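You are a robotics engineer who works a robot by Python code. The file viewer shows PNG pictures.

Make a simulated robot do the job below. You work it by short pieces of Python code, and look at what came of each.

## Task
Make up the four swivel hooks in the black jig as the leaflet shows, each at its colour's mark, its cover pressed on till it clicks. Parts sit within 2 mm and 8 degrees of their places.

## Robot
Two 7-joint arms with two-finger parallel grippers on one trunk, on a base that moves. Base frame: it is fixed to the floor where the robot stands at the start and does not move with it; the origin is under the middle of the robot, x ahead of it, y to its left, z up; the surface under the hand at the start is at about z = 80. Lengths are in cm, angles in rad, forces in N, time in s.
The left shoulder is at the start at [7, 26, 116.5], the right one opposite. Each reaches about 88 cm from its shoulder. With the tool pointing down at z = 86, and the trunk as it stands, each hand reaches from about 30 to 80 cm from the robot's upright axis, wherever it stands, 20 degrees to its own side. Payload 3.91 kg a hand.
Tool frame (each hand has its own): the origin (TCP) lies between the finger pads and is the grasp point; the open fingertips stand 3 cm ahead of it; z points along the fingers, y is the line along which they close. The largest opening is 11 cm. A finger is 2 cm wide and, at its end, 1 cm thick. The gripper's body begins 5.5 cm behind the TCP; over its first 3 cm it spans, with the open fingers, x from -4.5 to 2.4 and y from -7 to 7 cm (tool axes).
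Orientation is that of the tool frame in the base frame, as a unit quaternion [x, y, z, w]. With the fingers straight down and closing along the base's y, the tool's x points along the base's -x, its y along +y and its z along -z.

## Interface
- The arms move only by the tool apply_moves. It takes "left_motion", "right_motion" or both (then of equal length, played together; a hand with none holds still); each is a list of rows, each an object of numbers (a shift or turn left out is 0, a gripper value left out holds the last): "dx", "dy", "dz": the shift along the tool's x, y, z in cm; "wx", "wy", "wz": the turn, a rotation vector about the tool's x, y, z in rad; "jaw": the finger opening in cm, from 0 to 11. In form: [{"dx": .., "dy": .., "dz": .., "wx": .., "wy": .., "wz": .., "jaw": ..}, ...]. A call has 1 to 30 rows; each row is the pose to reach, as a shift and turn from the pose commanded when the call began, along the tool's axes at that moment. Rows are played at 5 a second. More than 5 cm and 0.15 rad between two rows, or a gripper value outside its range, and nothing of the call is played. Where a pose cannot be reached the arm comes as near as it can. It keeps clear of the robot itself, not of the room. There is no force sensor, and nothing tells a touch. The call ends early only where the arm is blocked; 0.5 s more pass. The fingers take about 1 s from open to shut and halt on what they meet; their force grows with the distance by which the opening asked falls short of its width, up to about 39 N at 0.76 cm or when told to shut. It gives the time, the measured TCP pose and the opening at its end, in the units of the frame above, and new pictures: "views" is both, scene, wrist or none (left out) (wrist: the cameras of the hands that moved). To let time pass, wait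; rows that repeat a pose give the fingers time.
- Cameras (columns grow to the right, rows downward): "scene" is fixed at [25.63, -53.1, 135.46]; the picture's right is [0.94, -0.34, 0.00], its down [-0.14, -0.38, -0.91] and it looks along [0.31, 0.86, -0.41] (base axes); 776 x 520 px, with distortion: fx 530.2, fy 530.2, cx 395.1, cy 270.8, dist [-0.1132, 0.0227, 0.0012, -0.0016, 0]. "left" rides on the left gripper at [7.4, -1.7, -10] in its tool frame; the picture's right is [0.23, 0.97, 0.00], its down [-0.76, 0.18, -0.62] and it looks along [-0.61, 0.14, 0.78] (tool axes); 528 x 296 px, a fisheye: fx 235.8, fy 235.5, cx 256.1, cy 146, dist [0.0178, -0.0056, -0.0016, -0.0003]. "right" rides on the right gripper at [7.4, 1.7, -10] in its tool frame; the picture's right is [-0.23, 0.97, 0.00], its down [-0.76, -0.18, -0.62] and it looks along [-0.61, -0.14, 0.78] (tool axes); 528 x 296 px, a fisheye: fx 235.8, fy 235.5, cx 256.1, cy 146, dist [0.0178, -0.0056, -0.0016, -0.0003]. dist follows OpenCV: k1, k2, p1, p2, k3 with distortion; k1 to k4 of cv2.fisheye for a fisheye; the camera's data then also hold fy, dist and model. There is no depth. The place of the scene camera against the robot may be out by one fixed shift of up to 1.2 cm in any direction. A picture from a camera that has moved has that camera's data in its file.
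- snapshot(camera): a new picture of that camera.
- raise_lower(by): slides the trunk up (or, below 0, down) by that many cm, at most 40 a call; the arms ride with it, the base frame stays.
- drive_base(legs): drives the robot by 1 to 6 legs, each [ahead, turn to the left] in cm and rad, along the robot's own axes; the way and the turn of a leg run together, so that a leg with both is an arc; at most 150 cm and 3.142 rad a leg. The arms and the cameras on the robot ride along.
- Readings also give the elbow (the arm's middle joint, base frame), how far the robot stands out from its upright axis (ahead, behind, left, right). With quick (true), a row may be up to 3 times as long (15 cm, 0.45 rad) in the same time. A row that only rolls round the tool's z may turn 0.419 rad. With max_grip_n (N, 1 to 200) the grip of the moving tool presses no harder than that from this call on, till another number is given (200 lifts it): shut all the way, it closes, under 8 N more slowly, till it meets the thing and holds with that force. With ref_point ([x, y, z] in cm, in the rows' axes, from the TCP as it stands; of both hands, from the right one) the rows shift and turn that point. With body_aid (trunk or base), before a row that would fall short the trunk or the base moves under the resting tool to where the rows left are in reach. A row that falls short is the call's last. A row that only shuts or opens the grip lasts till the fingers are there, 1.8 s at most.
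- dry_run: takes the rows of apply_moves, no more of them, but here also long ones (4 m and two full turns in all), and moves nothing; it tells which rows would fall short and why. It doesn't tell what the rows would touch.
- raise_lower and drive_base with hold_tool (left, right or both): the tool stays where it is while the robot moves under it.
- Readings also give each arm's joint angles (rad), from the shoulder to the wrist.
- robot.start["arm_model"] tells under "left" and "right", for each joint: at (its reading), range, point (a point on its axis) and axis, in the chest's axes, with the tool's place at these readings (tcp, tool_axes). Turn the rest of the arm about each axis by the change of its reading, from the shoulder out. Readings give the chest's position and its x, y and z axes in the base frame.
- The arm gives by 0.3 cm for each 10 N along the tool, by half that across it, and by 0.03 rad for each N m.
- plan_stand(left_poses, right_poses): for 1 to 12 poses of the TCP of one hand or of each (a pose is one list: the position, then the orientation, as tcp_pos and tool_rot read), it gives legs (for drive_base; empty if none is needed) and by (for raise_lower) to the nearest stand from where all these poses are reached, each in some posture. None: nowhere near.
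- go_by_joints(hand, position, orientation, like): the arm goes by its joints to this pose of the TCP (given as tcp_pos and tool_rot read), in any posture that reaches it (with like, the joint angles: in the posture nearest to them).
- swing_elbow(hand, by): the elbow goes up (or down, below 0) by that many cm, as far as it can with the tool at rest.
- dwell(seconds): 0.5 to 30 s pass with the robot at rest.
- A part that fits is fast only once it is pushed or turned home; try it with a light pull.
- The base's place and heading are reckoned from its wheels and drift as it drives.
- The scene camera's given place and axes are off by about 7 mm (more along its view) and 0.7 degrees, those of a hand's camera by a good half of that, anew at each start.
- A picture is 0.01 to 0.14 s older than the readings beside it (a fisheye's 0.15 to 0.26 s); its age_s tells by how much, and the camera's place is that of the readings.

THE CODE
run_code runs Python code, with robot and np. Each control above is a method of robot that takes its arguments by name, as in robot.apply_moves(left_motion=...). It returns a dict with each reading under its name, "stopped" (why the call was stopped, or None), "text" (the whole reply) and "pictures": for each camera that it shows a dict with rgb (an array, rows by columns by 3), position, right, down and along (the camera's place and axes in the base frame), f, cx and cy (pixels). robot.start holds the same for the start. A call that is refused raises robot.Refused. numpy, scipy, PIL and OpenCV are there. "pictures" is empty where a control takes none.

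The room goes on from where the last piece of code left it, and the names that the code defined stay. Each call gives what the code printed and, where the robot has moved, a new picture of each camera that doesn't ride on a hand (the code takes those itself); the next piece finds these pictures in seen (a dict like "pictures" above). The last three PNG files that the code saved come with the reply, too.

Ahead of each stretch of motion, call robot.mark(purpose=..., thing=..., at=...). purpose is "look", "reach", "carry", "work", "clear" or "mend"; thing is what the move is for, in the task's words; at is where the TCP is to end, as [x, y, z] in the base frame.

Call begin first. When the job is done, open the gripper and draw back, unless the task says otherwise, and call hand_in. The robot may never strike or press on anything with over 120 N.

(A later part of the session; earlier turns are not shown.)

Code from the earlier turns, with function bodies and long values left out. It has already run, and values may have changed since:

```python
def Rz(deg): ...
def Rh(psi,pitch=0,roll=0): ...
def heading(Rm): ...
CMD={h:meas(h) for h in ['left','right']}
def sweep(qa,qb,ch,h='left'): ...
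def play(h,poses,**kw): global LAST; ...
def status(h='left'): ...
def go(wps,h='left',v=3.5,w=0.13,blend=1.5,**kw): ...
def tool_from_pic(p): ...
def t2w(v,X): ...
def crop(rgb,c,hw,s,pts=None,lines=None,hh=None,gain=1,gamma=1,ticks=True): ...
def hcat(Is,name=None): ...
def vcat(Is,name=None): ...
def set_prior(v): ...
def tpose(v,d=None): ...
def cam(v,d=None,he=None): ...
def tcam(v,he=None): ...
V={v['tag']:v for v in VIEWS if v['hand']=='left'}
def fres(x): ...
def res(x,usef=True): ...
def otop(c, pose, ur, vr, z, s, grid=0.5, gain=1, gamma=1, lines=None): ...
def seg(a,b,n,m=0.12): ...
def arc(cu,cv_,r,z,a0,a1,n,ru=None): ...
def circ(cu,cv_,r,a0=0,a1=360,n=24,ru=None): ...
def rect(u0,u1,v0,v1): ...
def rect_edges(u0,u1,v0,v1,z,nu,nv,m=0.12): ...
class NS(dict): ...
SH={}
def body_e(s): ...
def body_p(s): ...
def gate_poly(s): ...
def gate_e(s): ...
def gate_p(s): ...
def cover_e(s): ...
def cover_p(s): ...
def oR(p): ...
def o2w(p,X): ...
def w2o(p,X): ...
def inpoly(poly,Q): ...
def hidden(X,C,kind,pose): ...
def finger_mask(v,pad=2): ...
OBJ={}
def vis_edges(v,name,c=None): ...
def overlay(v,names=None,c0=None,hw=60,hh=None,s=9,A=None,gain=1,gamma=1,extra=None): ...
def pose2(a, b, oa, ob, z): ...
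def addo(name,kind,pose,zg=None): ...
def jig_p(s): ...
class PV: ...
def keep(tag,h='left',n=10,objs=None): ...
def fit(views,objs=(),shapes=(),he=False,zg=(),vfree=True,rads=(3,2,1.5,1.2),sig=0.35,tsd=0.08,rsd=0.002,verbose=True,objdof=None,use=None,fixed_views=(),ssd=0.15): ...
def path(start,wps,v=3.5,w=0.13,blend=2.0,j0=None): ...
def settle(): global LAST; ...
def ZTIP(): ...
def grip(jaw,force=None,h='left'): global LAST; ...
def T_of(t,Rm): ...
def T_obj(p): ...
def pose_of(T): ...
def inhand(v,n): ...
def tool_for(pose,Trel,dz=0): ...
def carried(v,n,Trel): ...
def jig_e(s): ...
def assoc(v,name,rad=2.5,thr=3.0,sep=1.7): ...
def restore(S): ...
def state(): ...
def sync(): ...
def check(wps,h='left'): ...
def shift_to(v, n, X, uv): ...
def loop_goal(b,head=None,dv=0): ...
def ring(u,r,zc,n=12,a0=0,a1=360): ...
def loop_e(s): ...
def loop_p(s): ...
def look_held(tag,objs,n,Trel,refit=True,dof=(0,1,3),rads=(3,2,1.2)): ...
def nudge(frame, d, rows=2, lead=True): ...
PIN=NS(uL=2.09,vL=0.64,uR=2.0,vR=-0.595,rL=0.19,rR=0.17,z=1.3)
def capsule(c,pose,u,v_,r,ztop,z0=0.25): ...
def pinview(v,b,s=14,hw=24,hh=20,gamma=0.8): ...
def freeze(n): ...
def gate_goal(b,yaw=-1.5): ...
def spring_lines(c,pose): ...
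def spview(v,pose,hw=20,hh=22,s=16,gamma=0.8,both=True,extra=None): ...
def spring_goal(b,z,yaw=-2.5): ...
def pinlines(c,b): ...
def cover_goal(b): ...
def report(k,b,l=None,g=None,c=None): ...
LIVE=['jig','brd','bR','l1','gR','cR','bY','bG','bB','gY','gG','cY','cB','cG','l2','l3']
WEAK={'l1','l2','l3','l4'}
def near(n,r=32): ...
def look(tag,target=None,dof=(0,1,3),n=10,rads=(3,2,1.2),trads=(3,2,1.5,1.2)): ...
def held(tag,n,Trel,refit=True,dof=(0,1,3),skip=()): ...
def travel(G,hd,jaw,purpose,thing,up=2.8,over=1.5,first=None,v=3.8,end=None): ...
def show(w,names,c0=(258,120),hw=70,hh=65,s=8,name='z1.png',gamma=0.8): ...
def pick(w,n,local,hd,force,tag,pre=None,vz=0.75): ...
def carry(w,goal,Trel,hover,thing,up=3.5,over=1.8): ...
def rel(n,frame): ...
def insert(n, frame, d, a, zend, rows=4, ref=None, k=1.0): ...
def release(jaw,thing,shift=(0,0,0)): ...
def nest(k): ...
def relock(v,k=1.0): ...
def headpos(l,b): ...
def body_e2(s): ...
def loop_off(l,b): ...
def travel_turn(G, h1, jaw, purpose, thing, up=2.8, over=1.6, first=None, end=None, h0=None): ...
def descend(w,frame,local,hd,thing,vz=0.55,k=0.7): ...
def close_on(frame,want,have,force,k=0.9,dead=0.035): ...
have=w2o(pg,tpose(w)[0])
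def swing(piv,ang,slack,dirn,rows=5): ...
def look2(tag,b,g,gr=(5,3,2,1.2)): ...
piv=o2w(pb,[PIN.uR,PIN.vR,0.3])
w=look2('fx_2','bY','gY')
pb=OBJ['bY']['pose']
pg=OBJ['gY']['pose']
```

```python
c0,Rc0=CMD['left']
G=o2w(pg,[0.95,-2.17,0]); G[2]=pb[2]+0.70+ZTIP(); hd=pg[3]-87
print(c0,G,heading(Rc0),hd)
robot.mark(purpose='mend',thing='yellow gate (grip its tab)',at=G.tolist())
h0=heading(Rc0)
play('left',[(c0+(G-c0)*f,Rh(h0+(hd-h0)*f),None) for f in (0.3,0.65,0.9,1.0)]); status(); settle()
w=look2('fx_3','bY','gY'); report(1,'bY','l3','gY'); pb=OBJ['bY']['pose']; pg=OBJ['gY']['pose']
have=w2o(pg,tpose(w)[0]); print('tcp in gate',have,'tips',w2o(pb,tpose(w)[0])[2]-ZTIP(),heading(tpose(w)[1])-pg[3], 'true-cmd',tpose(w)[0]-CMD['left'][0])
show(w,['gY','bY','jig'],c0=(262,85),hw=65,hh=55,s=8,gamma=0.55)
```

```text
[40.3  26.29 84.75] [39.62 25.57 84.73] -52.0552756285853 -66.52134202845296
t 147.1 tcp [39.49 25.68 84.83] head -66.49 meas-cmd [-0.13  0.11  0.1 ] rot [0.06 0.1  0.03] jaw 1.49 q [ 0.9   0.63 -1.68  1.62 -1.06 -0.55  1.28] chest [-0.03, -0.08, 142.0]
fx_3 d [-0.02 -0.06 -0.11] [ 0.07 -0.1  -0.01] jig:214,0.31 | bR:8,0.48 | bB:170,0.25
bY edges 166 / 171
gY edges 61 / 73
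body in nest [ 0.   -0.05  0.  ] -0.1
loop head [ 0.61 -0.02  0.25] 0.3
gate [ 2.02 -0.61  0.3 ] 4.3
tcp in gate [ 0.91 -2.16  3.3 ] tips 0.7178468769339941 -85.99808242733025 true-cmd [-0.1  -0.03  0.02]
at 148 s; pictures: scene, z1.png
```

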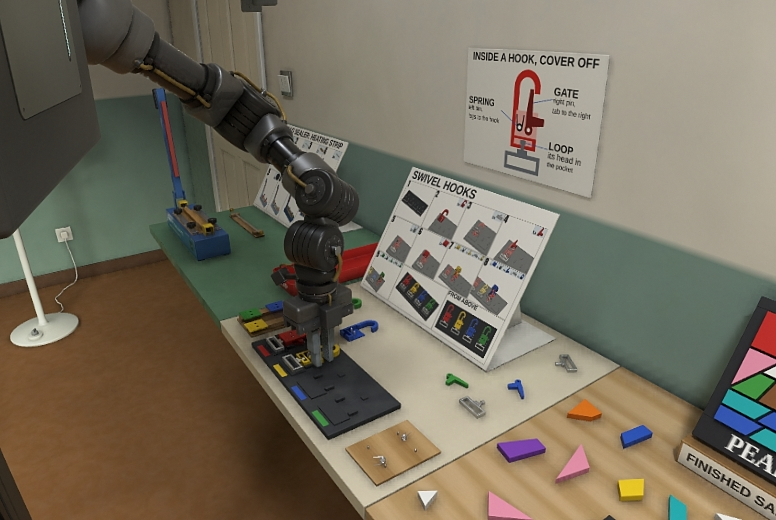

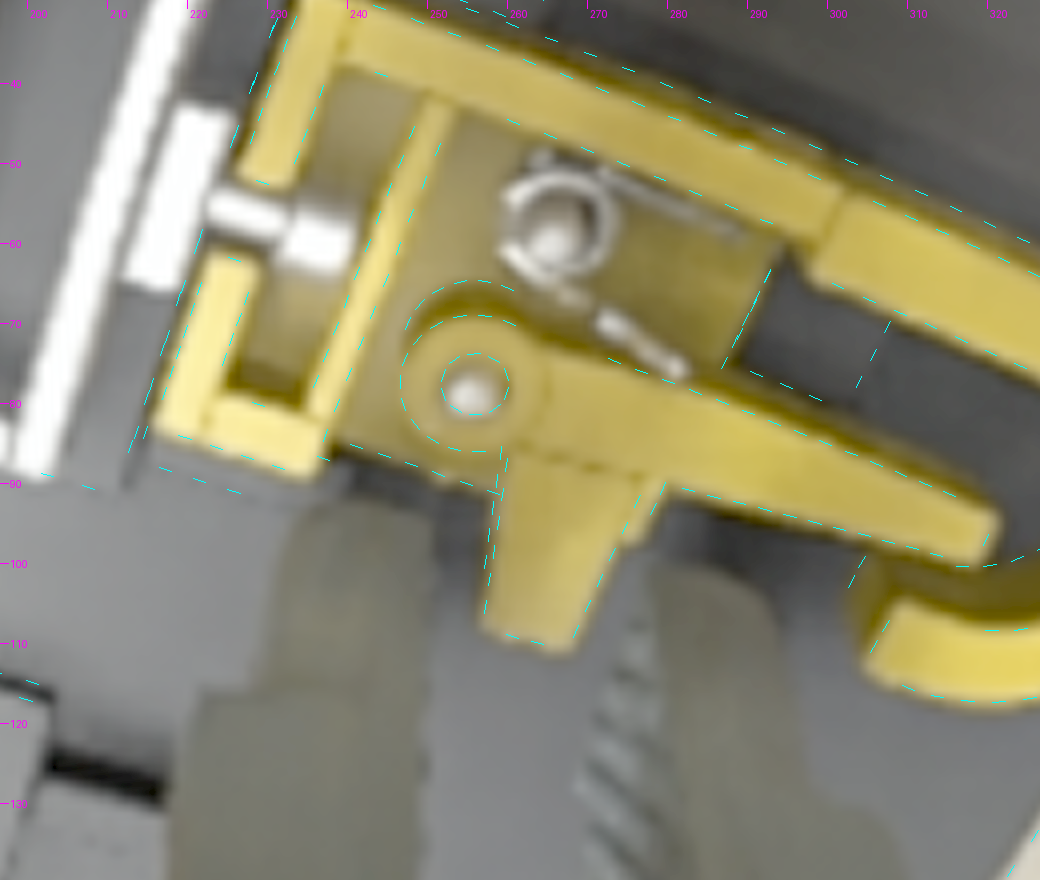

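```python
close_on(pg,[0.96,have[1],have[2]],have,10,k=0.9)
w=look2('fx_4','bY','gY'); report(1,'bY','l3','gY'); pb=OBJ['bY']['pose']; pg=OBJ['gY']['pose']
print('tcp in gate',w2o(pg,tpose(w)[0]),'tips',w2o(pb,tpose(w)[0])[2]-ZTIP(),heading(tpose(w)[1])-pg[3], 'true-cmd',tpose(w)[0]-CMD['left'][0],'jaw',w['jaw'])
TGf=inhand(w,'gY')
show(w,['gY','bY'],c0=(262,85),hw=65,hh=55,s=8,gamma=0.7)
```

```text
t 148.7 tcp [39.62 25.76 84.65] head -66.49 meas-cmd [-0.05  0.18 -0.08] rot [0.06 0.1  0.03] jaw 0.68 q [ 0.9   0.63 -1.67  1.62 -1.06 -0.55  1.28] chest [-0.04, -0.05, 142.0]
fx_4 d [ 0.04 -0.13  0.01] [ 0.06 -0.06  0.05] jig:233,0.34 | bR:8,0.46 | bB:169,0.25
bY edges 166 / 170
gY edges 68 / 70
body in nest [ 0.01 -0.06  0.  ] -0.0
loop head [ 0.6  -0.01  0.25] 0.3
gate [ 2.04 -0.61  0.3 ] 5.1
tcp in gate [ 0.98 -2.23  3.28] tips 0.6957111792341566 -86.80893728528015 true-cmd [-0.   -0.07 -0.  ] jaw 0.68
at 149 s; pictures: scene, z1.png
```

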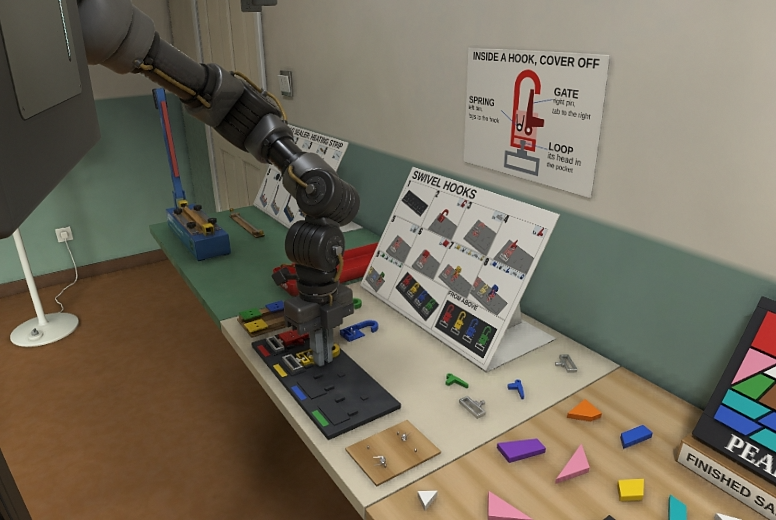

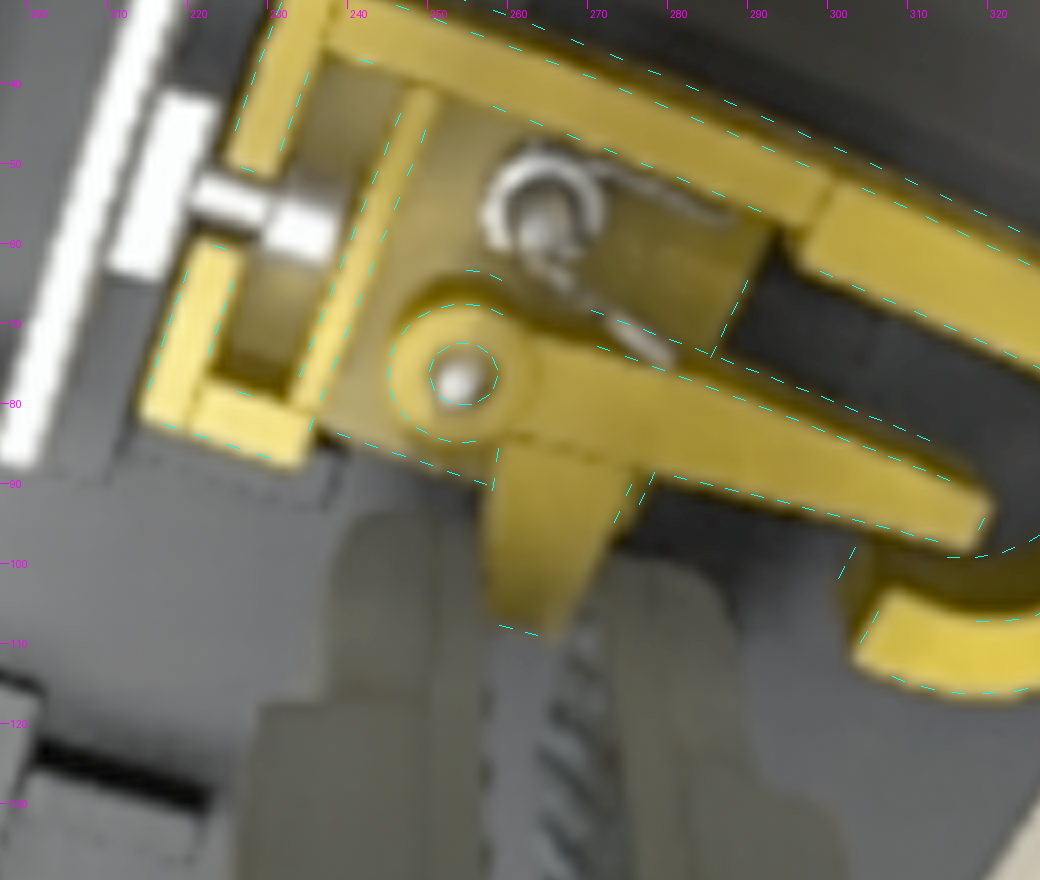

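```python
c0,Rc0=CMD['left']; piv=o2w(pb,[PIN.uR,PIN.vR,0.3]); back=Rz(pb[3])@np.array([-0.06,0.02,0])
ps=[(c0+back+[0,0,0.1],Rc0,None),(c0+back+[0,0,0.22],Rc0,None)]
for f in (0.2,0.55,0.85,1.0):
    Q=Rz(9.5*f); ps.append((piv+Q@(c0-piv)+back+[0,0,0.22],Q@Rc0,None))
robot.mark(purpose='mend',thing='yellow gate (swung to turn the spring square)',at=ps[-1][0].tolist())
play('left',ps); status(); settle()
OBJ['gY']['pose'][3]+=9; OBJ['gY']['zg']=None; OBJ['gY']['pose'][2]+=0.2
w=look2('fx_5','bY','gY'); report(1,'bY','l3','gY'); pb=OBJ['bY']['pose']; pg=OBJ['gY']['pose']
print('tcp in gate',w2o(pg,tpose(w)[0]),'tips',w2o(pb,tpose(w)[0])[2]-ZTIP(),heading(tpose(w)[1])-pg[3], 'true-cmd',tpose(w)[0]-CMD['left'][0],'jaw',w['jaw'])
show(w,['gY','bY'],c0=(262,85),hw=65,hh=55,s=8,gamma=0.7)
spview(w,spring_goal('bY',0.28,0),hw=28,hh=20,s=12,gamma=0.7).save('z2.png')
```

```text
t 150.7 tcp [39.95 25.88 85.01] head -57.07 meas-cmd [ 0.09 -0.01  0.06] rot [-0.1   0.05 -0.05] jaw 0.68 q [ 0.89  0.64 -1.63  1.62 -1.08 -0.55  1.43] chest [-0.04, -0.04, 142.0]
fx_5 d [-0.03 -0.04 -0.05] [ 0.02 -0.08  0.11] jig:247,0.35 | bR:31,0.39 | gR:4,0.27 | bB:170,0.18
bY edges 145 / 181
gY edges 64 / 70
body in nest [-0.01 -0.05  0.  ] 0.1
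loop head [ 0.62 -0.02  0.25] 0.2
gate [ 2.04 -0.65  0.5 ] 14.5
tcp in gate [ 0.97 -2.19  3.37] tips 0.9905620304458336 -86.9459294272461 true-cmd [ 0.03 -0.07  0.07] jaw 0.68
at 151 s; pictures: scene, z1.png, z2.png
```

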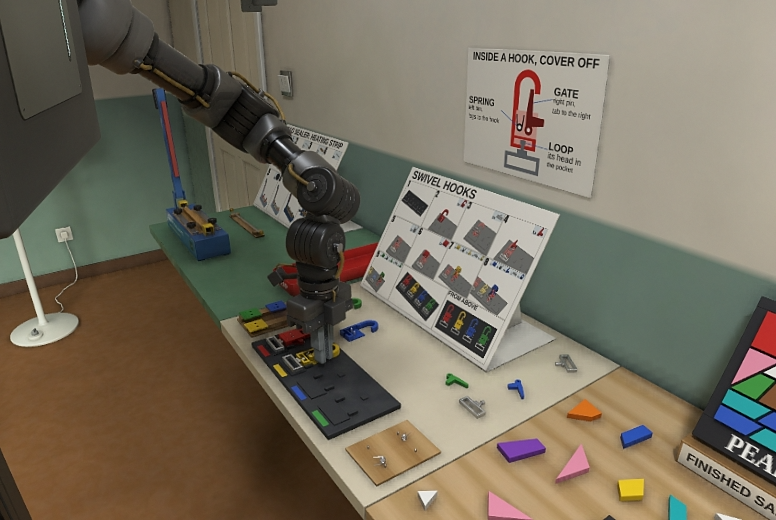

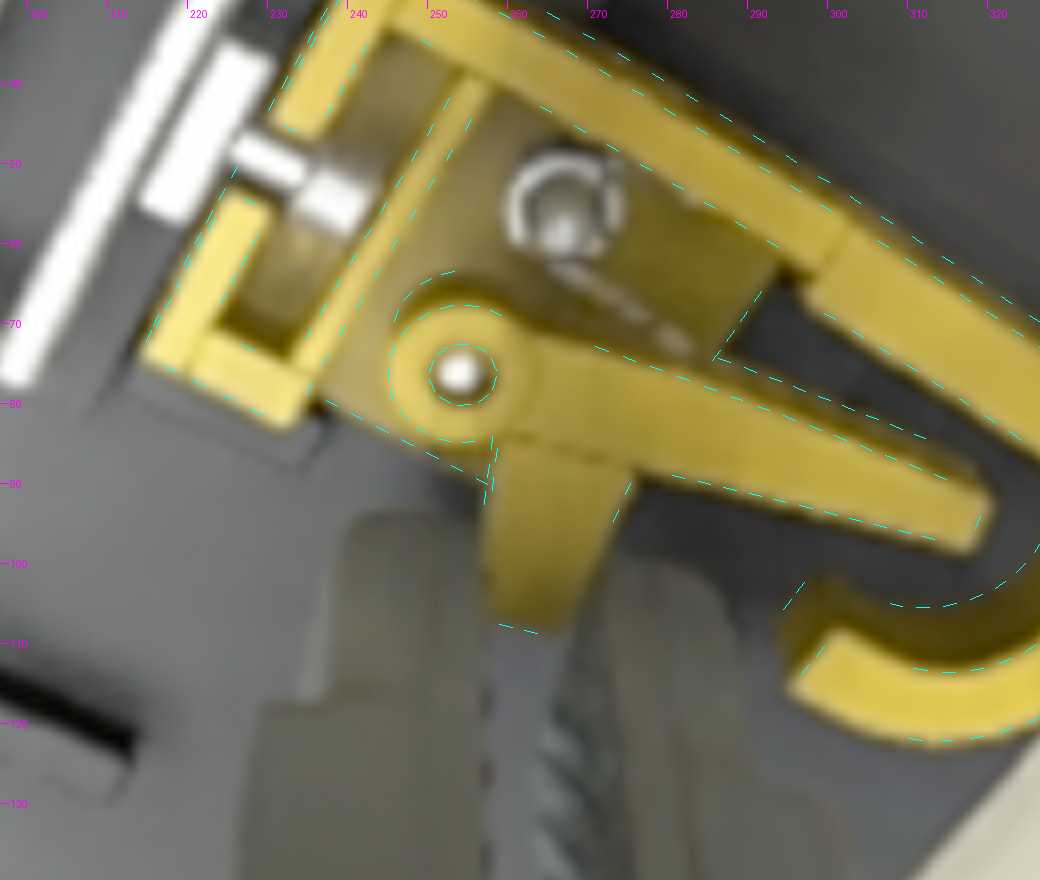

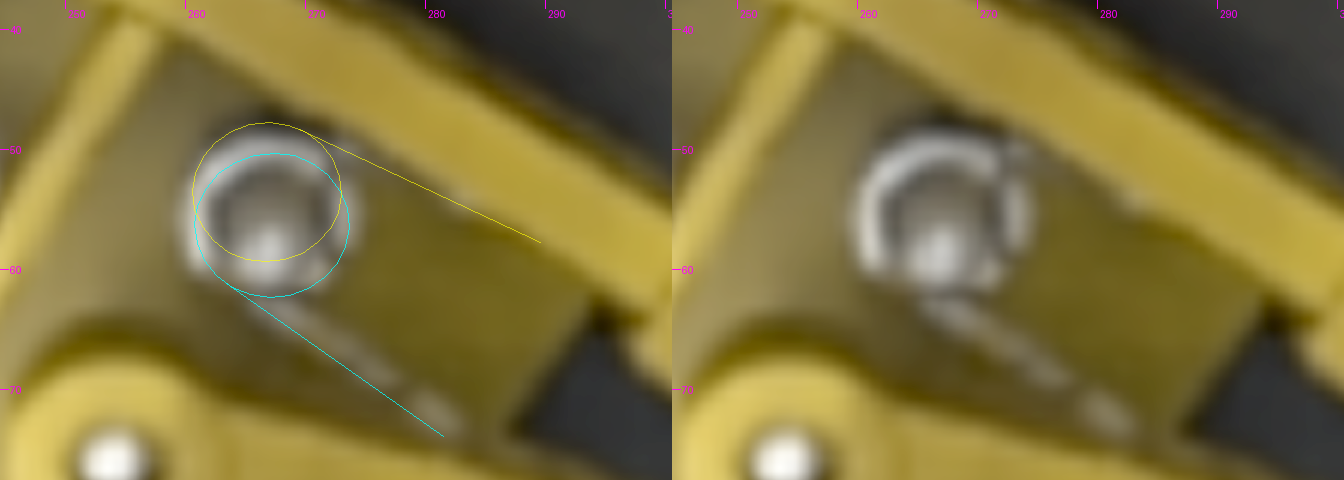

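```python
c0,Rc0=CMD['left']; piv=o2w(pb,[PIN.uR,PIN.vR,0.3]); sh=Rz(pb[3])@np.array([-0.03,0.02,0])
ps=[]
for f,dz in ((0.15,0),(0.45,0),(0.78,0),(1.0,-0.04),(1.0,-0.17),(1.0,-0.26)):
    Q=Rz(-15.3*f); ps.append((piv+Q@(c0-piv)+sh*f+[0,0,dz],Q@Rc0,None))
robot.mark(purpose='mend',thing='yellow gate (swung shut again)',at=ps[-1][0].tolist())
play('left',ps); status()
release(1.5,'yellow gate')
OBJ['gY']['pose']=gate_goal('bY',-0.8).copy(); OBJ['gY']['zg']='floor'
w=look2('fx_6','bY','gY'); report(1,'bY','l3','gY'); pb=OBJ['bY']['pose']; pg=OBJ['gY']['pose']
print('tcp in gate',w2o(pg,tpose(w)[0]),'tips',w2o(pb,tpose(w)[0])[2]-ZTIP(),heading(tpose(w)[1])-pg[3], 'true-cmd',tpose(w)[0]-CMD['left'][0],'jaw',w['jaw'])
show(w,['gY','bY'],c0=(262,75),hw=75,hh=60,s=7,gamma=0.7)
spview(w,spring_goal('bY',0.28,0),hw=28,hh=20,s=12,gamma=0.7).save('z2.png')
```

```text
t 153.0 tcp [39.28 25.43 84.7 ] head -72.75 meas-cmd [-0.11 -0.01  0.01] rot [-0.02  0.16 -0.43] jaw 0.68 q [ 0.9   0.63 -1.68  1.62 -1.06 -0.55  1.18] chest [-0.04, -0.05, 142.0]
t 153.6 tcp [39.3  25.45 84.68] head -72.75 meas-cmd [-0.09  0.01 -0.01] rot [-0.05  0.32 -0.43] jaw 1.52 q [ 0.9   0.63 -1.68  1.62 -1.06 -0.55  1.18] chest [-0.02, -0.04, 142.0]
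fx_6 d [ 0.08 -0.03  0.02] [ 0.1  -0.13  0.04] jig:206,0.34 | bB:168,0.24
bY edges 161 / 165
gY edges 73 / 86
body in nest [ 0.01 -0.03  0.  ] 0.0
loop head [ 0.61 -0.04  0.25] 0.2
gate [ 1.97 -0.57  0.3 ] -1.2
tcp in gate [ 1.01 -2.23  3.24] tips 0.6583155578500071 -86.77822630872363 true-cmd [ 0.02 -0.04 -0.  ] jaw 1.52
at 154 s; pictures: scene, z1.png, z2.png
```

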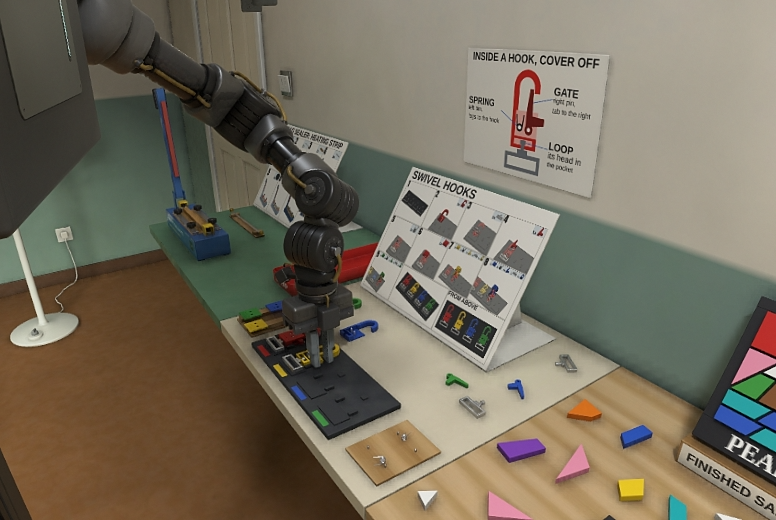

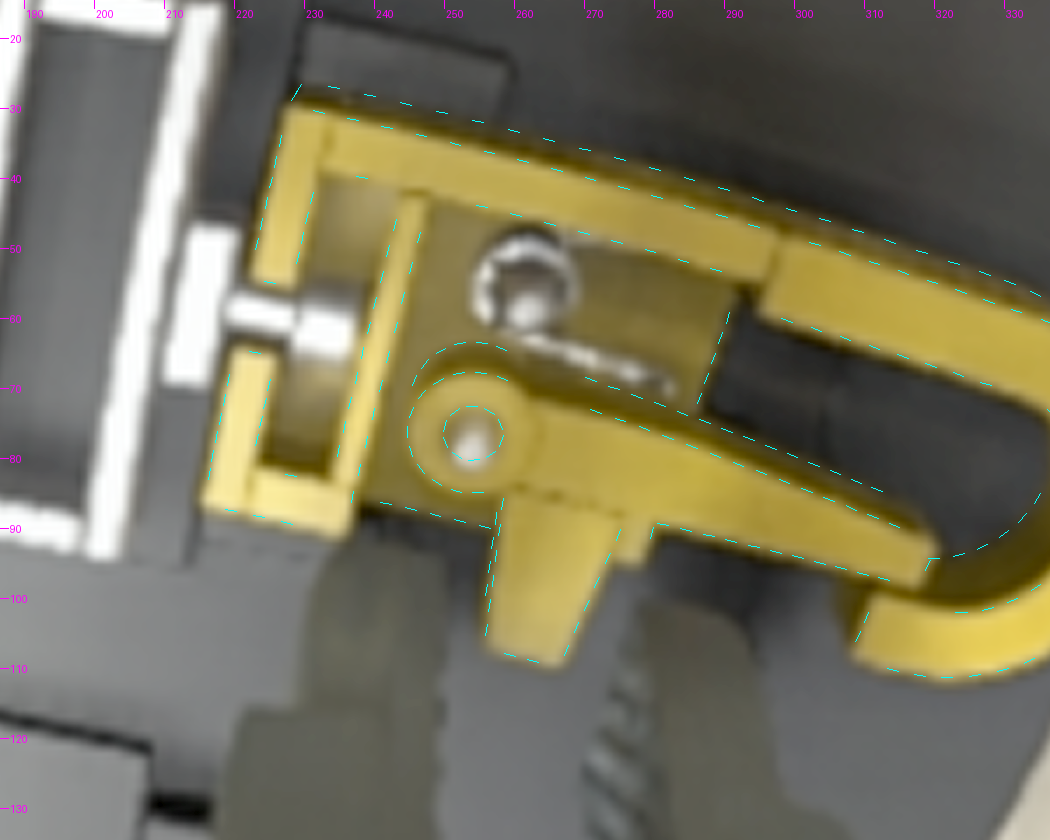

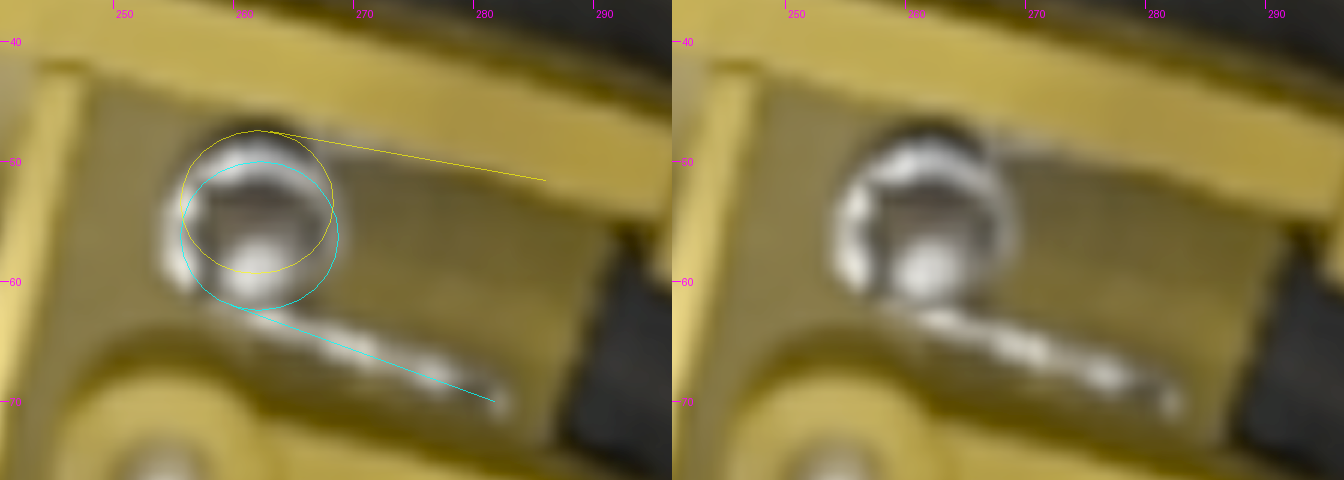

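```python
print(OBJ['cY'],dict(SH['cover']))
for t in ['cR_h','cR_g','cR_c']:
    v=V[t]; n=[x for x in v['objs'] if x.startswith('cR')]; print(t,n,[w2o(OBJ[x]['pose'],tpose(v)[0]) for x in n],v['jaw'],heading(tpose(v)[1]))
for t in ['cR_p1','cR_p2','cR_p3','cR_p4','R_done']:
    v=V[t]; print(t,w2o(cover_goal('bR'),tpose(v)[0]),v['jaw'])
print(ZTIP(),LIVE)
```

```text
{'kind': 'cover', 'pose': array([27.86, 42.17, 81.79, 15.3 ,  0.  ,  0.  ]), 'zg': 'cov'} {'W': np.float64(1.689844669232422), 'L': np.float64(3.756511998445207), 'T': np.float64(0.29169734945928083), 'u1': np.float64(2.0790453178241326), 'v1': np.float64(0.6376972803344164), 'u2': np.float64(1.9812205221800496), 'v2': np.float64(-0.5928073888047979), 'r': np.float64(0.24708237235973562)}
cR_h ['cR_4'] [array([1.16, 0.16, 4.05])] 4.56 13.05930860705428
cR_g ['cR_4'] [array([ 1.31, -0.09,  2.46])] 4.47 14.069630184770142
cR_c ['cR_5'] [array([1.29, 0.01, 2.62])] 3.32 14.07353127197098
cR_p1 [1.29 0.1  3.17] 3.32
cR_p2 [1.27 0.05 2.79] 3.32
cR_p3 [1.22 0.02 2.66] 3.26
cR_p4 [ 1.25 -0.    2.97] 3.26
R_done [ 1.21 -0.06  2.6 ] 4.97
2.8750024705040813 ['jig', 'brd', 'bR', 'l1', 'gR', 'cR', 'bY', 'bG', 'bB', 'gY', 'gG', 'cY', 'cB', 'cG', 'l2', 'l3']
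at 154 s; pictures: none, as the robot has not moved
```

```python
relock(w); pc=OBJ['cY']['pose']; G=o2w(pc,[1.3,0,ZTIP()+0.9]); hd=pc[3]
c0,Rc0=CMD['left']; h0=heading(Rc0)
wps=[(c0+[0,0,1.0],Rc0,None,0.9),(c0+[0,0,2.8],h0+5,None,1.8),(G+[0,0,1.5],hd-4,4.15,3.8),(G,hd,None,1.3)]
if check(wps):
    robot.mark(purpose='reach',thing='yellow cover',at=(G-[0,0,1.17]).tolist())
    go(wps,w=0.143,max_grip_n=200); settle()
    w=look('cY_h','cY'); pc=OBJ['cY']['pose']; print(w2o(pc,tpose(w)[0]),heading(tpose(w)[1])-pc[3])
    show(w,['cY','cG'],c0=(262,100),hw=110,hh=80,s=5)
```

```text
t 157.5 tcp [29.09 42.65 85.66] head 15.51 meas-cmd [-0.02  0.13  0.09] rot [0.1  0.13 0.22] jaw 4.11 q [ 0.63  1.12 -1.52  1.82 -0.82 -0.54  2.31] chest [-0.01, -0.03, 142.02]
cY_h d [ 0.11 -0.01 -0.14] [-0.02 -0.03  0.03] jig:287,0.39 | bR:21,0.79 | gR:18,0.12 | cR:63,0.33 | bY:92,0.13 | gY:62,0.21 | cB:11,0.20 | cG:25,0.28
true-cmd [0.04 0.04 0.03] [0.13 0.08 0.17] jaw 4.11
cY [27.87 42.19 81.79 14.71  0.    0.  ] moved [0.02 0.01 0.  ] -0.59 edges 80 / 92
[1.33 0.02 3.8 ] 0.7644183814042691
at 158 s; pictures: scene, z1.png
```

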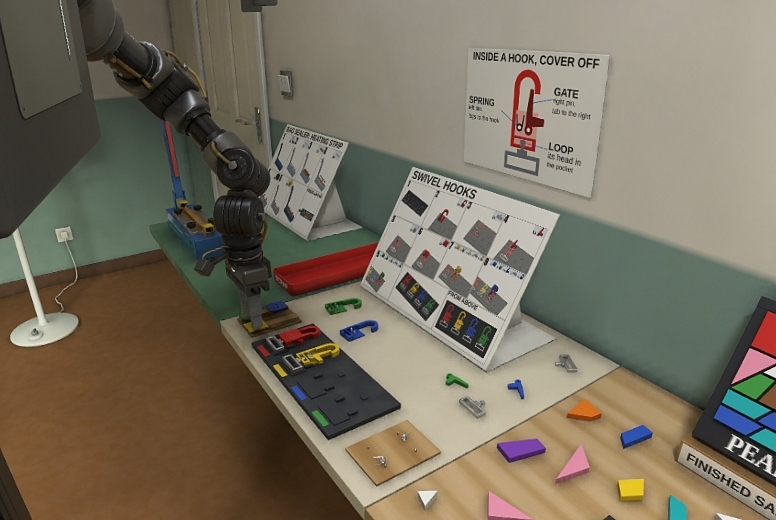

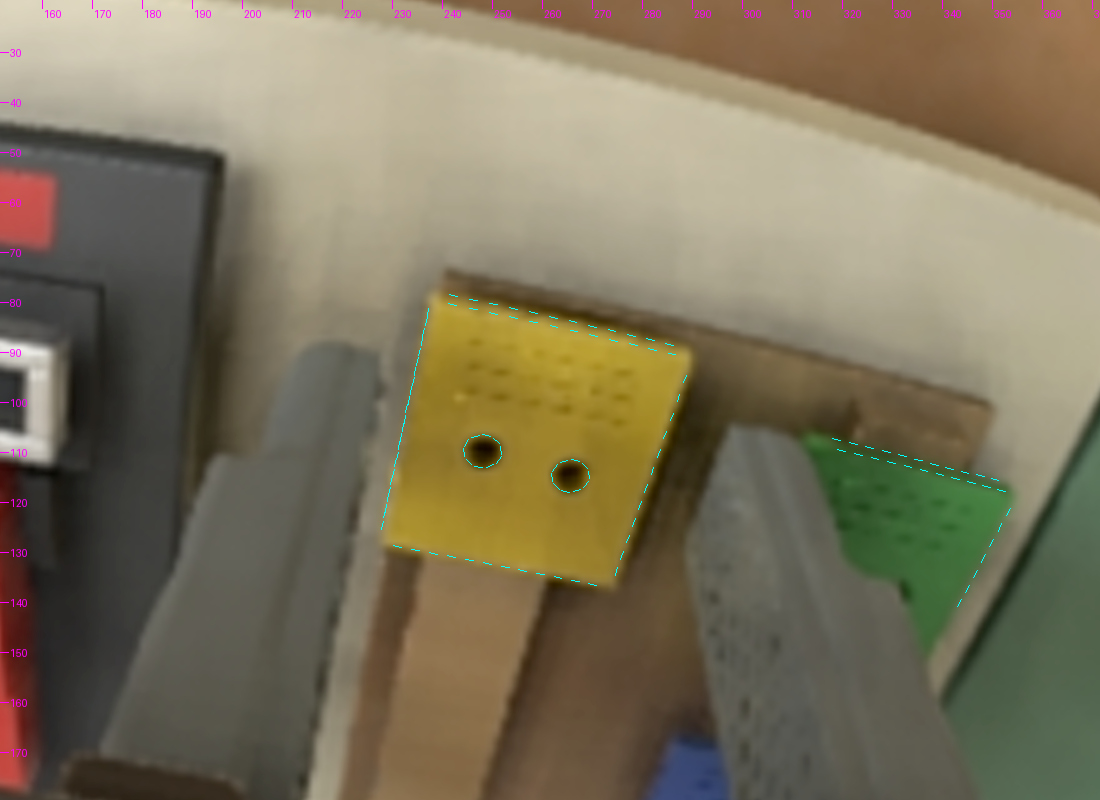

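```python
descend(w,pc,[1.32,0,-0.25],pc[3],'yellow cover')
w=look('cY_g','cY'); pc=OBJ['cY']['pose']; have=w2o(pc,tpose(w)[0]); print(have,have[2]-ZTIP(),heading(tpose(w)[1])-pc[3])
```

```text
t 159.0 tcp [29.03 42.51 84.43] head 14.93 meas-cmd [-0.12 -0.02  0.01] rot [0.21 0.14 0.22] jaw 4.11 q [ 0.61  1.1  -1.52  1.78 -0.79 -0.54  2.28] chest [-0.03, -0.04, 142.02]
cY_g d [ 0.07 -0.03 -0.11] [-0.02 -0.08 -0.01] jig:283,0.49 | bR:23,0.81 | gR:6,0.20 | cR:56,0.28 | bY:78,0.11 | gY:44,0.28 | cG:27,0.26
true-cmd [ 0.   -0.08 -0.03] [0.14 0.1  0.21] jaw 4.11
cY [27.89 42.18 81.79 15.15  0.    0.  ] moved [ 0.01 -0.02  0.  ] 0.45 edges 82 / 92
[ 1.28 -0.07  2.6 ] -0.2757481948384095 -0.23471494996756093
at 160 s; pictures: scene
```

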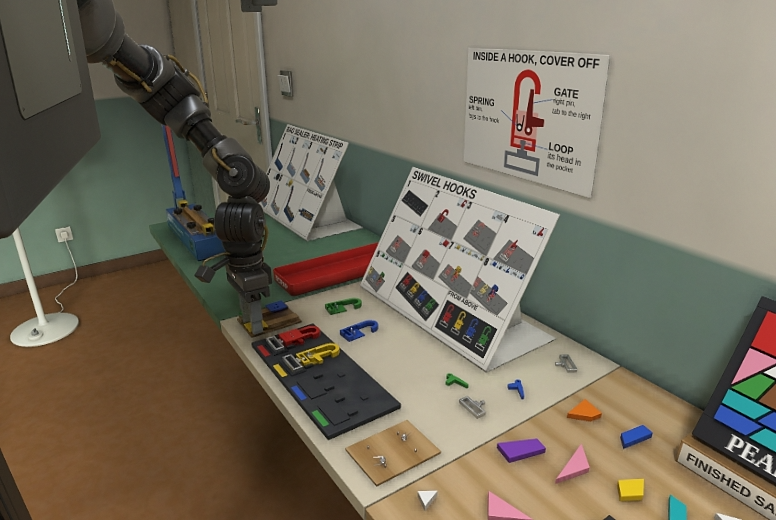

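```python
close_on(pc,have,have,25)
w=look('cY_c','cY'); pc=OBJ['cY']['pose']; have=w2o(pc,tpose(w)[0]); print(have,have[2]-ZTIP(),heading(tpose(w)[1])-pc[3]); TC=inhand(w,'cY'); print(TC)
show(w,['cY','cG'],c0=(262,110),hw=70,hh=55,s=7)
```

```text
t 160.5 tcp [29.02 42.53 84.43] head 14.70 meas-cmd [-0.13  0.    0.01] rot [ 0.04 -0.34 -0.  ] jaw 3.32 q [ 0.61  1.1  -1.52  1.79 -0.77 -0.54  2.27] chest [-0.03, -0.04, 142.02]
cY_c d [ 0.05 -0.04 -0.06] [-0.06 -0.06 -0.01] jig:291,0.51 | bR:30,0.92 | gR:6,0.08 | cR:61,0.31 | bY:77,0.10 | gY:46,0.20 | cG:29,0.19
true-cmd [-0.   -0.07 -0.01] [-0.04 -0.35 -0.15] jaw 3.32
cY [27.92 42.09 81.79 15.15  0.    0.  ] moved [ 0.   -0.09  0.  ] 0.0 edges 49 / 60
[1.28 0.03 2.61] -0.26443019395019984 -0.5986090896503846
[[-1.    0.01 -0.01  1.29]
 [ 0.01  1.   -0.   -0.04]
 [ 0.01 -0.   -1.    2.6 ]
 [ 0.    0.    0.    1.  ]]
at 161 s; pictures: scene, z1.png
```

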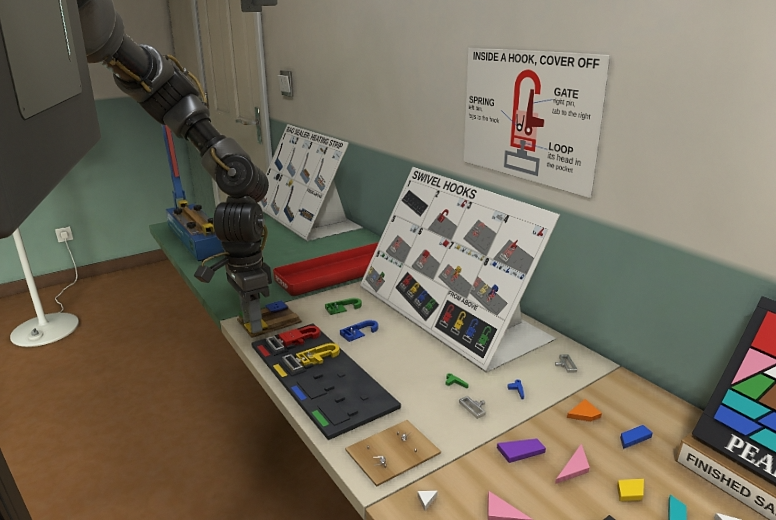

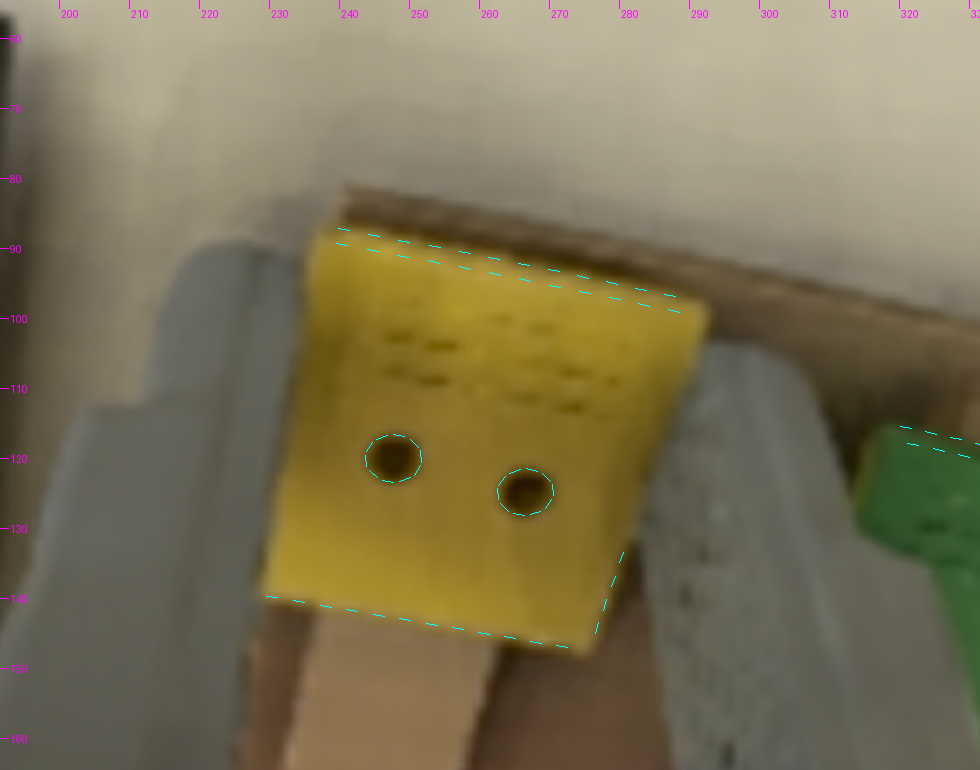

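```python
goal=cover_goal('bY')
ok=carry(w,goal,TC,0.6,'yellow cover',up=2.8,over=1.6)
w=held('cY_p1','cY',TC,skip=('gY',)); goal=cover_goal('bY'); d,a=rel('cY',goal)
show(w,['cY','bY'],c0=(262,110),hw=70,hh=60,s=7)
```

```text
t 163.2 tcp [37.08 27.78 85.57] head 14.59 meas-cmd [ 0.01  0.05 -0.16] rot [ 0.08  0.01 -0.16] jaw 3.32 q [ 0.78  0.72 -1.5   1.72 -1.14 -0.64  2.65] chest [-0.02, 0.08, 142.09]
cY_p1 d [ 0.07  0.01 -0.03] [-0.08 -0.04 -0.04] jig:427,0.25 | brd:44,0.18 | bR:27,0.57 | cR:65,0.29 | bY:86,0.43 | cB:61,0.14 | cG:69,0.13
true-cmd [ 0.01  0.01 -0.14] [-0.07  0.04 -0.15] jaw 3.32
slip in grip [-0.01  0.02  0.  ] [-0.49  0.    0.  ] edges 50 / 60
cY offset from goal [0.01 0.03 0.46] yaw -0.64 tilt [-0.05  0.06]
at 164 s; pictures: scene, z1.png
```

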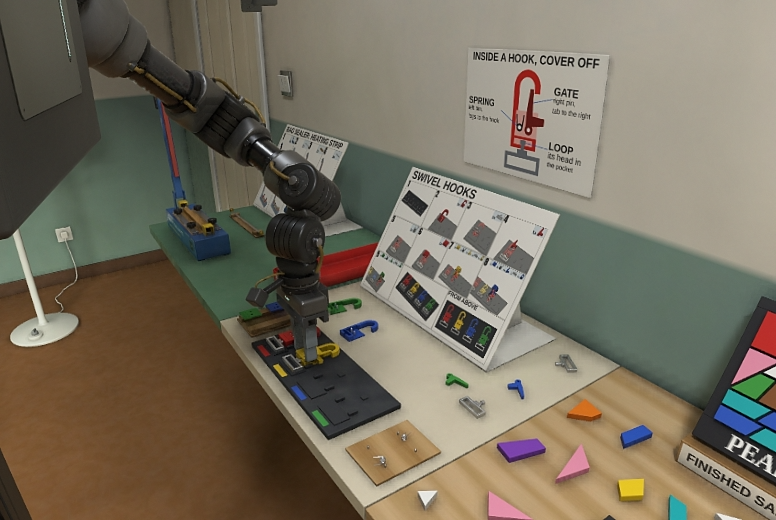

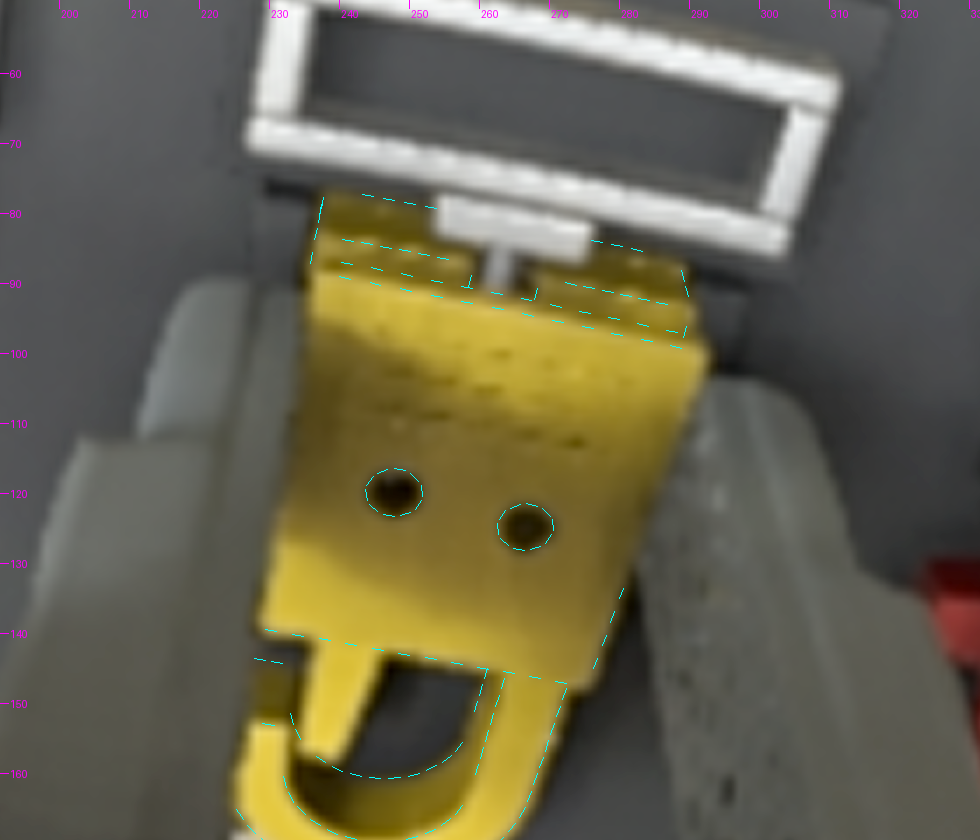

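```python
TC=inhand(w,'cY'); Hc=o2w(OBJ['cY']['pose'],[2.03,0,0]); dh=w2o(goal,Hc)-[2.03,0,0]; print(dh)
robot.mark(purpose='carry',thing='yellow cover',at=(CMD['left'][0]-[0,0,d[2]]).tolist())
insert('cY',goal,dh+[-0.015,0,0],a*0.8,0.0,rows=3,ref=Hc)
w=held('cY_p2','cY',TC,skip=('gY',)); d,a=rel('cY',goal)
show(w,['cY','bY'],c0=(262,110),hw=70,hh=60,s=7)
```

```text
[0.01 0.   0.46]
t 164.5 tcp [37.   27.79 85.35] head 15.29 meas-cmd [-0.08  0.07  0.08] rot [-0.03 -0.01  0.02] jaw 3.32 q [ 0.77  0.72 -1.49  1.71 -1.13 -0.64  2.66] chest [-0.02, 0.04, 142.09]
cY_p2 d [ 0.03 -0.   -0.04] [-0.09  0.01  0.07] jig:425,0.28 | brd:41,0.12 | bR:30,0.69 | cR:61,0.23 | bY:85,0.59 | cB:65,0.15 | cG:69,0.14
true-cmd [-0.01 -0.01  0.05] [-0.03 -0.04  0.02] jaw 3.32
slip in grip [-0.01 -0.01  0.  ] [0.21 0.   0.  ] edges 59 / 60
cY offset from goal [-0.02 -0.02  0.19] yaw 0.25 tilt [-0.04 -0.03]
at 165 s; pictures: scene, z1.png
```

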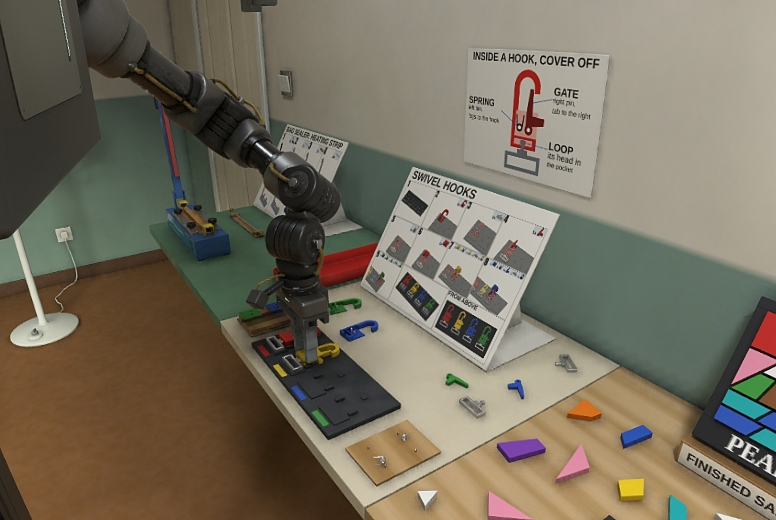

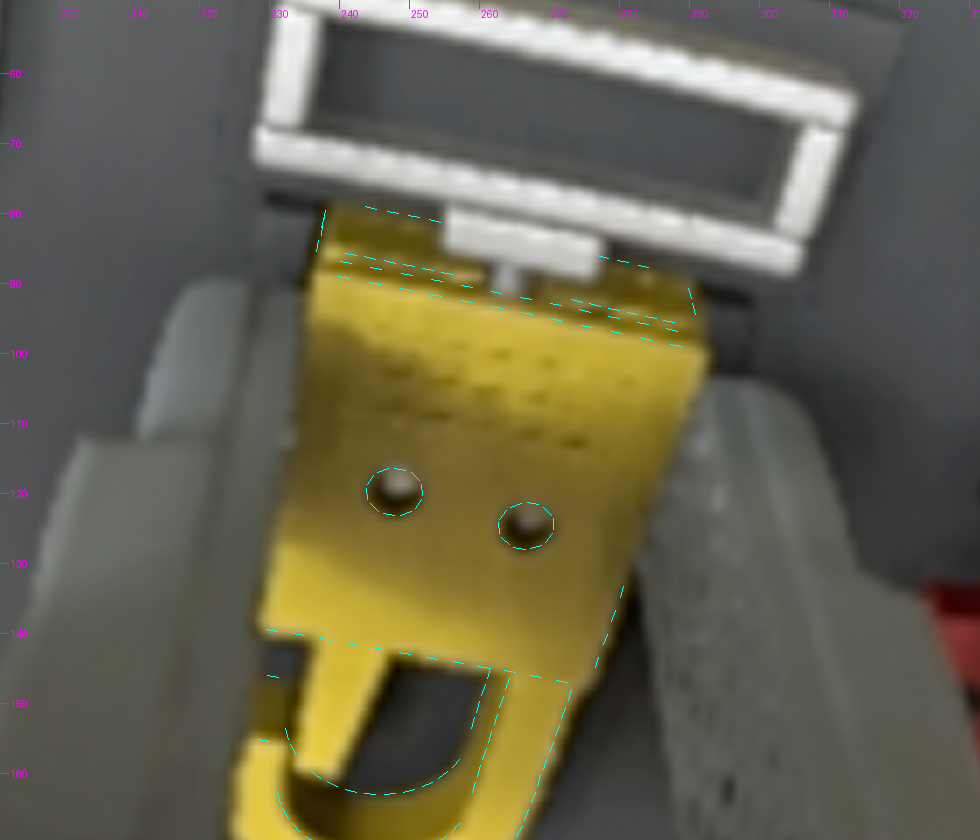

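```python
def press_cover(n,b,TC,thing,w,depth=0.75):
    goal=cover_goal(b); c0,Rc0=CMD['left']; zs=tool_for(goal,TC,0)[0][2]; D=c0[2]-zs+depth
    robot.mark(purpose='work',thing=thing,at=[c0[0],c0[1],zs])
    play('left',[(c0-[0,0,D*f],Rc0,None) for f in (0.22,0.48,0.75,1.0)],max_grip_n=39); status(); settle()
    w=held(n+'_p3',n,TC,skip=('g'+n[1],)); d,a=rel(n,goal); return w,zs
w,zs=press_cover('cY','bY',TC,'yellow cover',w)
a1=overlay(w,[],c0=(262,112),hw=45,hh=55,s=7,gamma=0.8); a2=overlay(V['cR_p3'],[],c0=(262,112),hw=45,hh=55,s=7,gamma=0.8); hcat([a1,a2]).save('z1.png')
```

```text
t 166.0 tcp [36.98 27.76 85.1 ] head 15.29 meas-cmd [-0.1   0.04  0.72] rot [ 0.24 -0.32  0.02] jaw 3.28 q [ 0.76  0.72 -1.49  1.7  -1.12 -0.64  2.65] chest [-0.22, -0.15, 141.99]
cY_p3 d [ 0.03 -0.02  0.05] [-0.08 -0.01  0.07] jig:413,0.26 | brd:37,0.10 | bR:30,0.65 | cR:62,0.27 | bY:74,0.33 | cB:61,0.14 | cG:69,0.14
true-cmd [-0.04 -0.01  0.79] [ 0.06 -0.19  0.1 ] jaw 3.28
slip in grip [ 0.01  0.02 -0.  ] [-0.06  0.    0.  ] edges 57 / 60
cY offset from goal [-0.03  0.01  0.04] yaw 0.06 tilt [ 0.01 -0.2 ]
at 167 s; pictures: scene, z1.png
```

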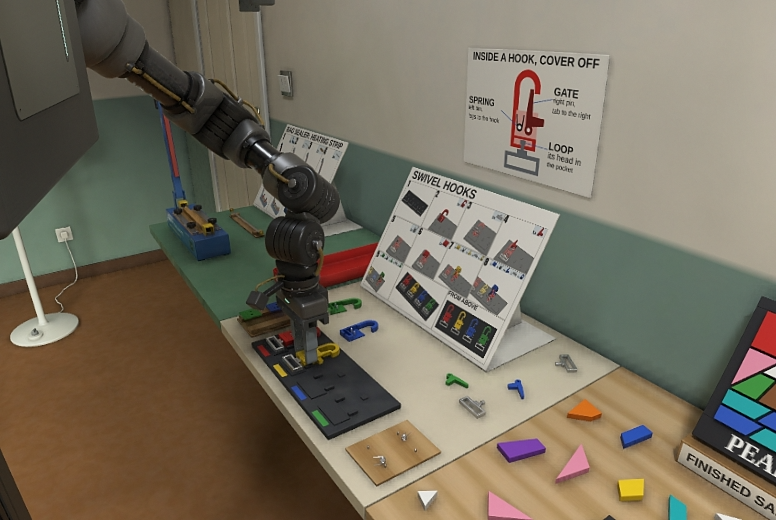

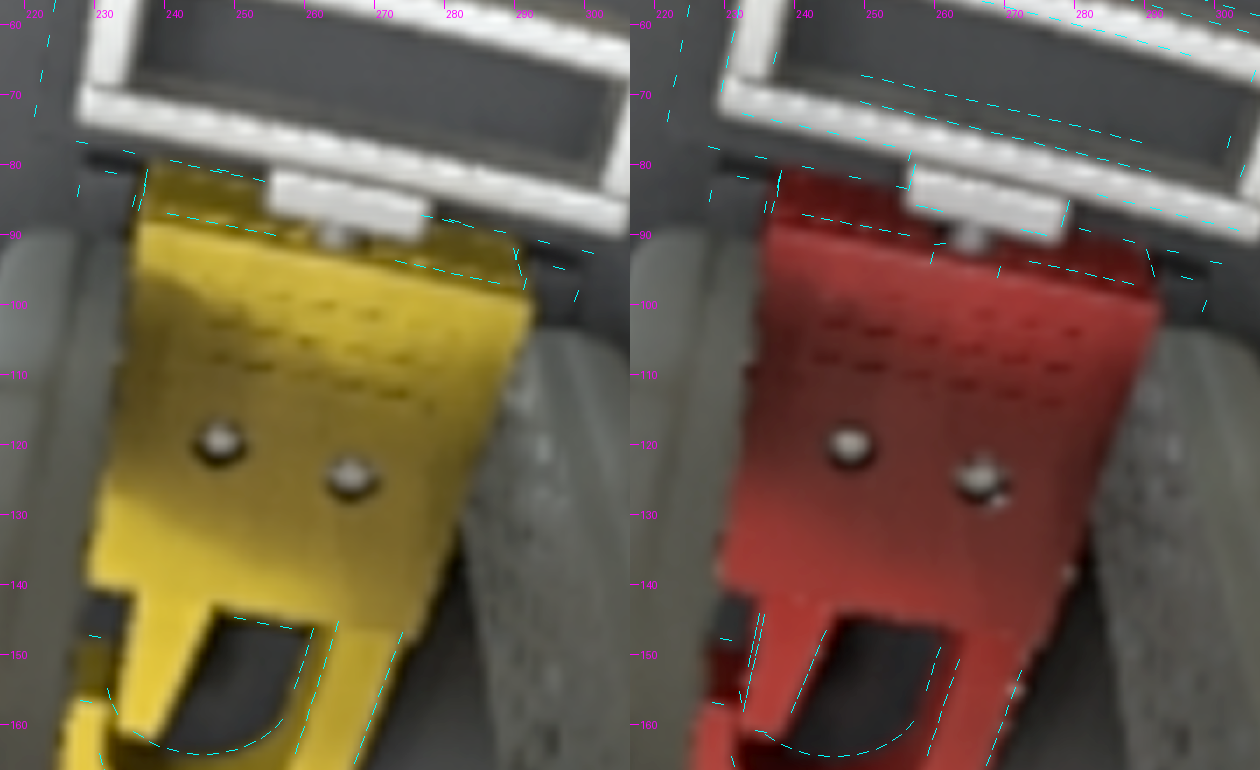

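```python
def pull_test(n,b,TC,thing,zs,lift=0.25):
    c0,Rc0=CMD['left']; D=zs+lift-c0[2]
    robot.mark(purpose='work',thing=thing,at=[c0[0],c0[1],zs+lift])
    play('left',[(c0+[0,0,D*f],Rc0,None) for f in (0.4,0.75,0.92,1.0)]); status(); settle()
    w=held(n+'_p4',n,TC,skip=('g'+n[1],b)); d,a=rel(n,cover_goal(b)); return w
w=pull_test('cY','bY',TC,'yellow cover',zs)
a1=crop(V['cY_p3']['rgb'],(262,112),45,7,hh=62,gamma=0.8); a2=crop(w['rgb'],(262,112),45,7,hh=62,gamma=0.8); hcat([a1,a2]).save('z1.png')
```

```text
t 167.6 tcp [37.05 27.82 85.56] head 15.17 meas-cmd [-0.03  0.1   0.18] rot [-0.15 -0.02 -0.09] jaw 3.28 q [ 0.77  0.72 -1.49  1.72 -1.14 -0.64  2.66] chest [0.08, -0.03, 141.96]
cY_p4 d [0.01 0.01 0.  ] [-0.01 -0.06  0.01] jig:410,0.25 | brd:39,0.13 | bR:28,0.68 | cR:63,0.36 | cB:61,0.14 | cG:69,0.15
true-cmd [-0.03  0.03  0.12] [-0.09 -0.01  0.01] jaw 3.28
slip in grip [0.01 0.02 0.  ] [-0.14  0.    0.  ] edges 55 / 60
cY offset from goal [-0.01  0.05  0.37] yaw -0.10 tilt [-0.09  0.01]
at 168 s; pictures: scene, z1.png
```

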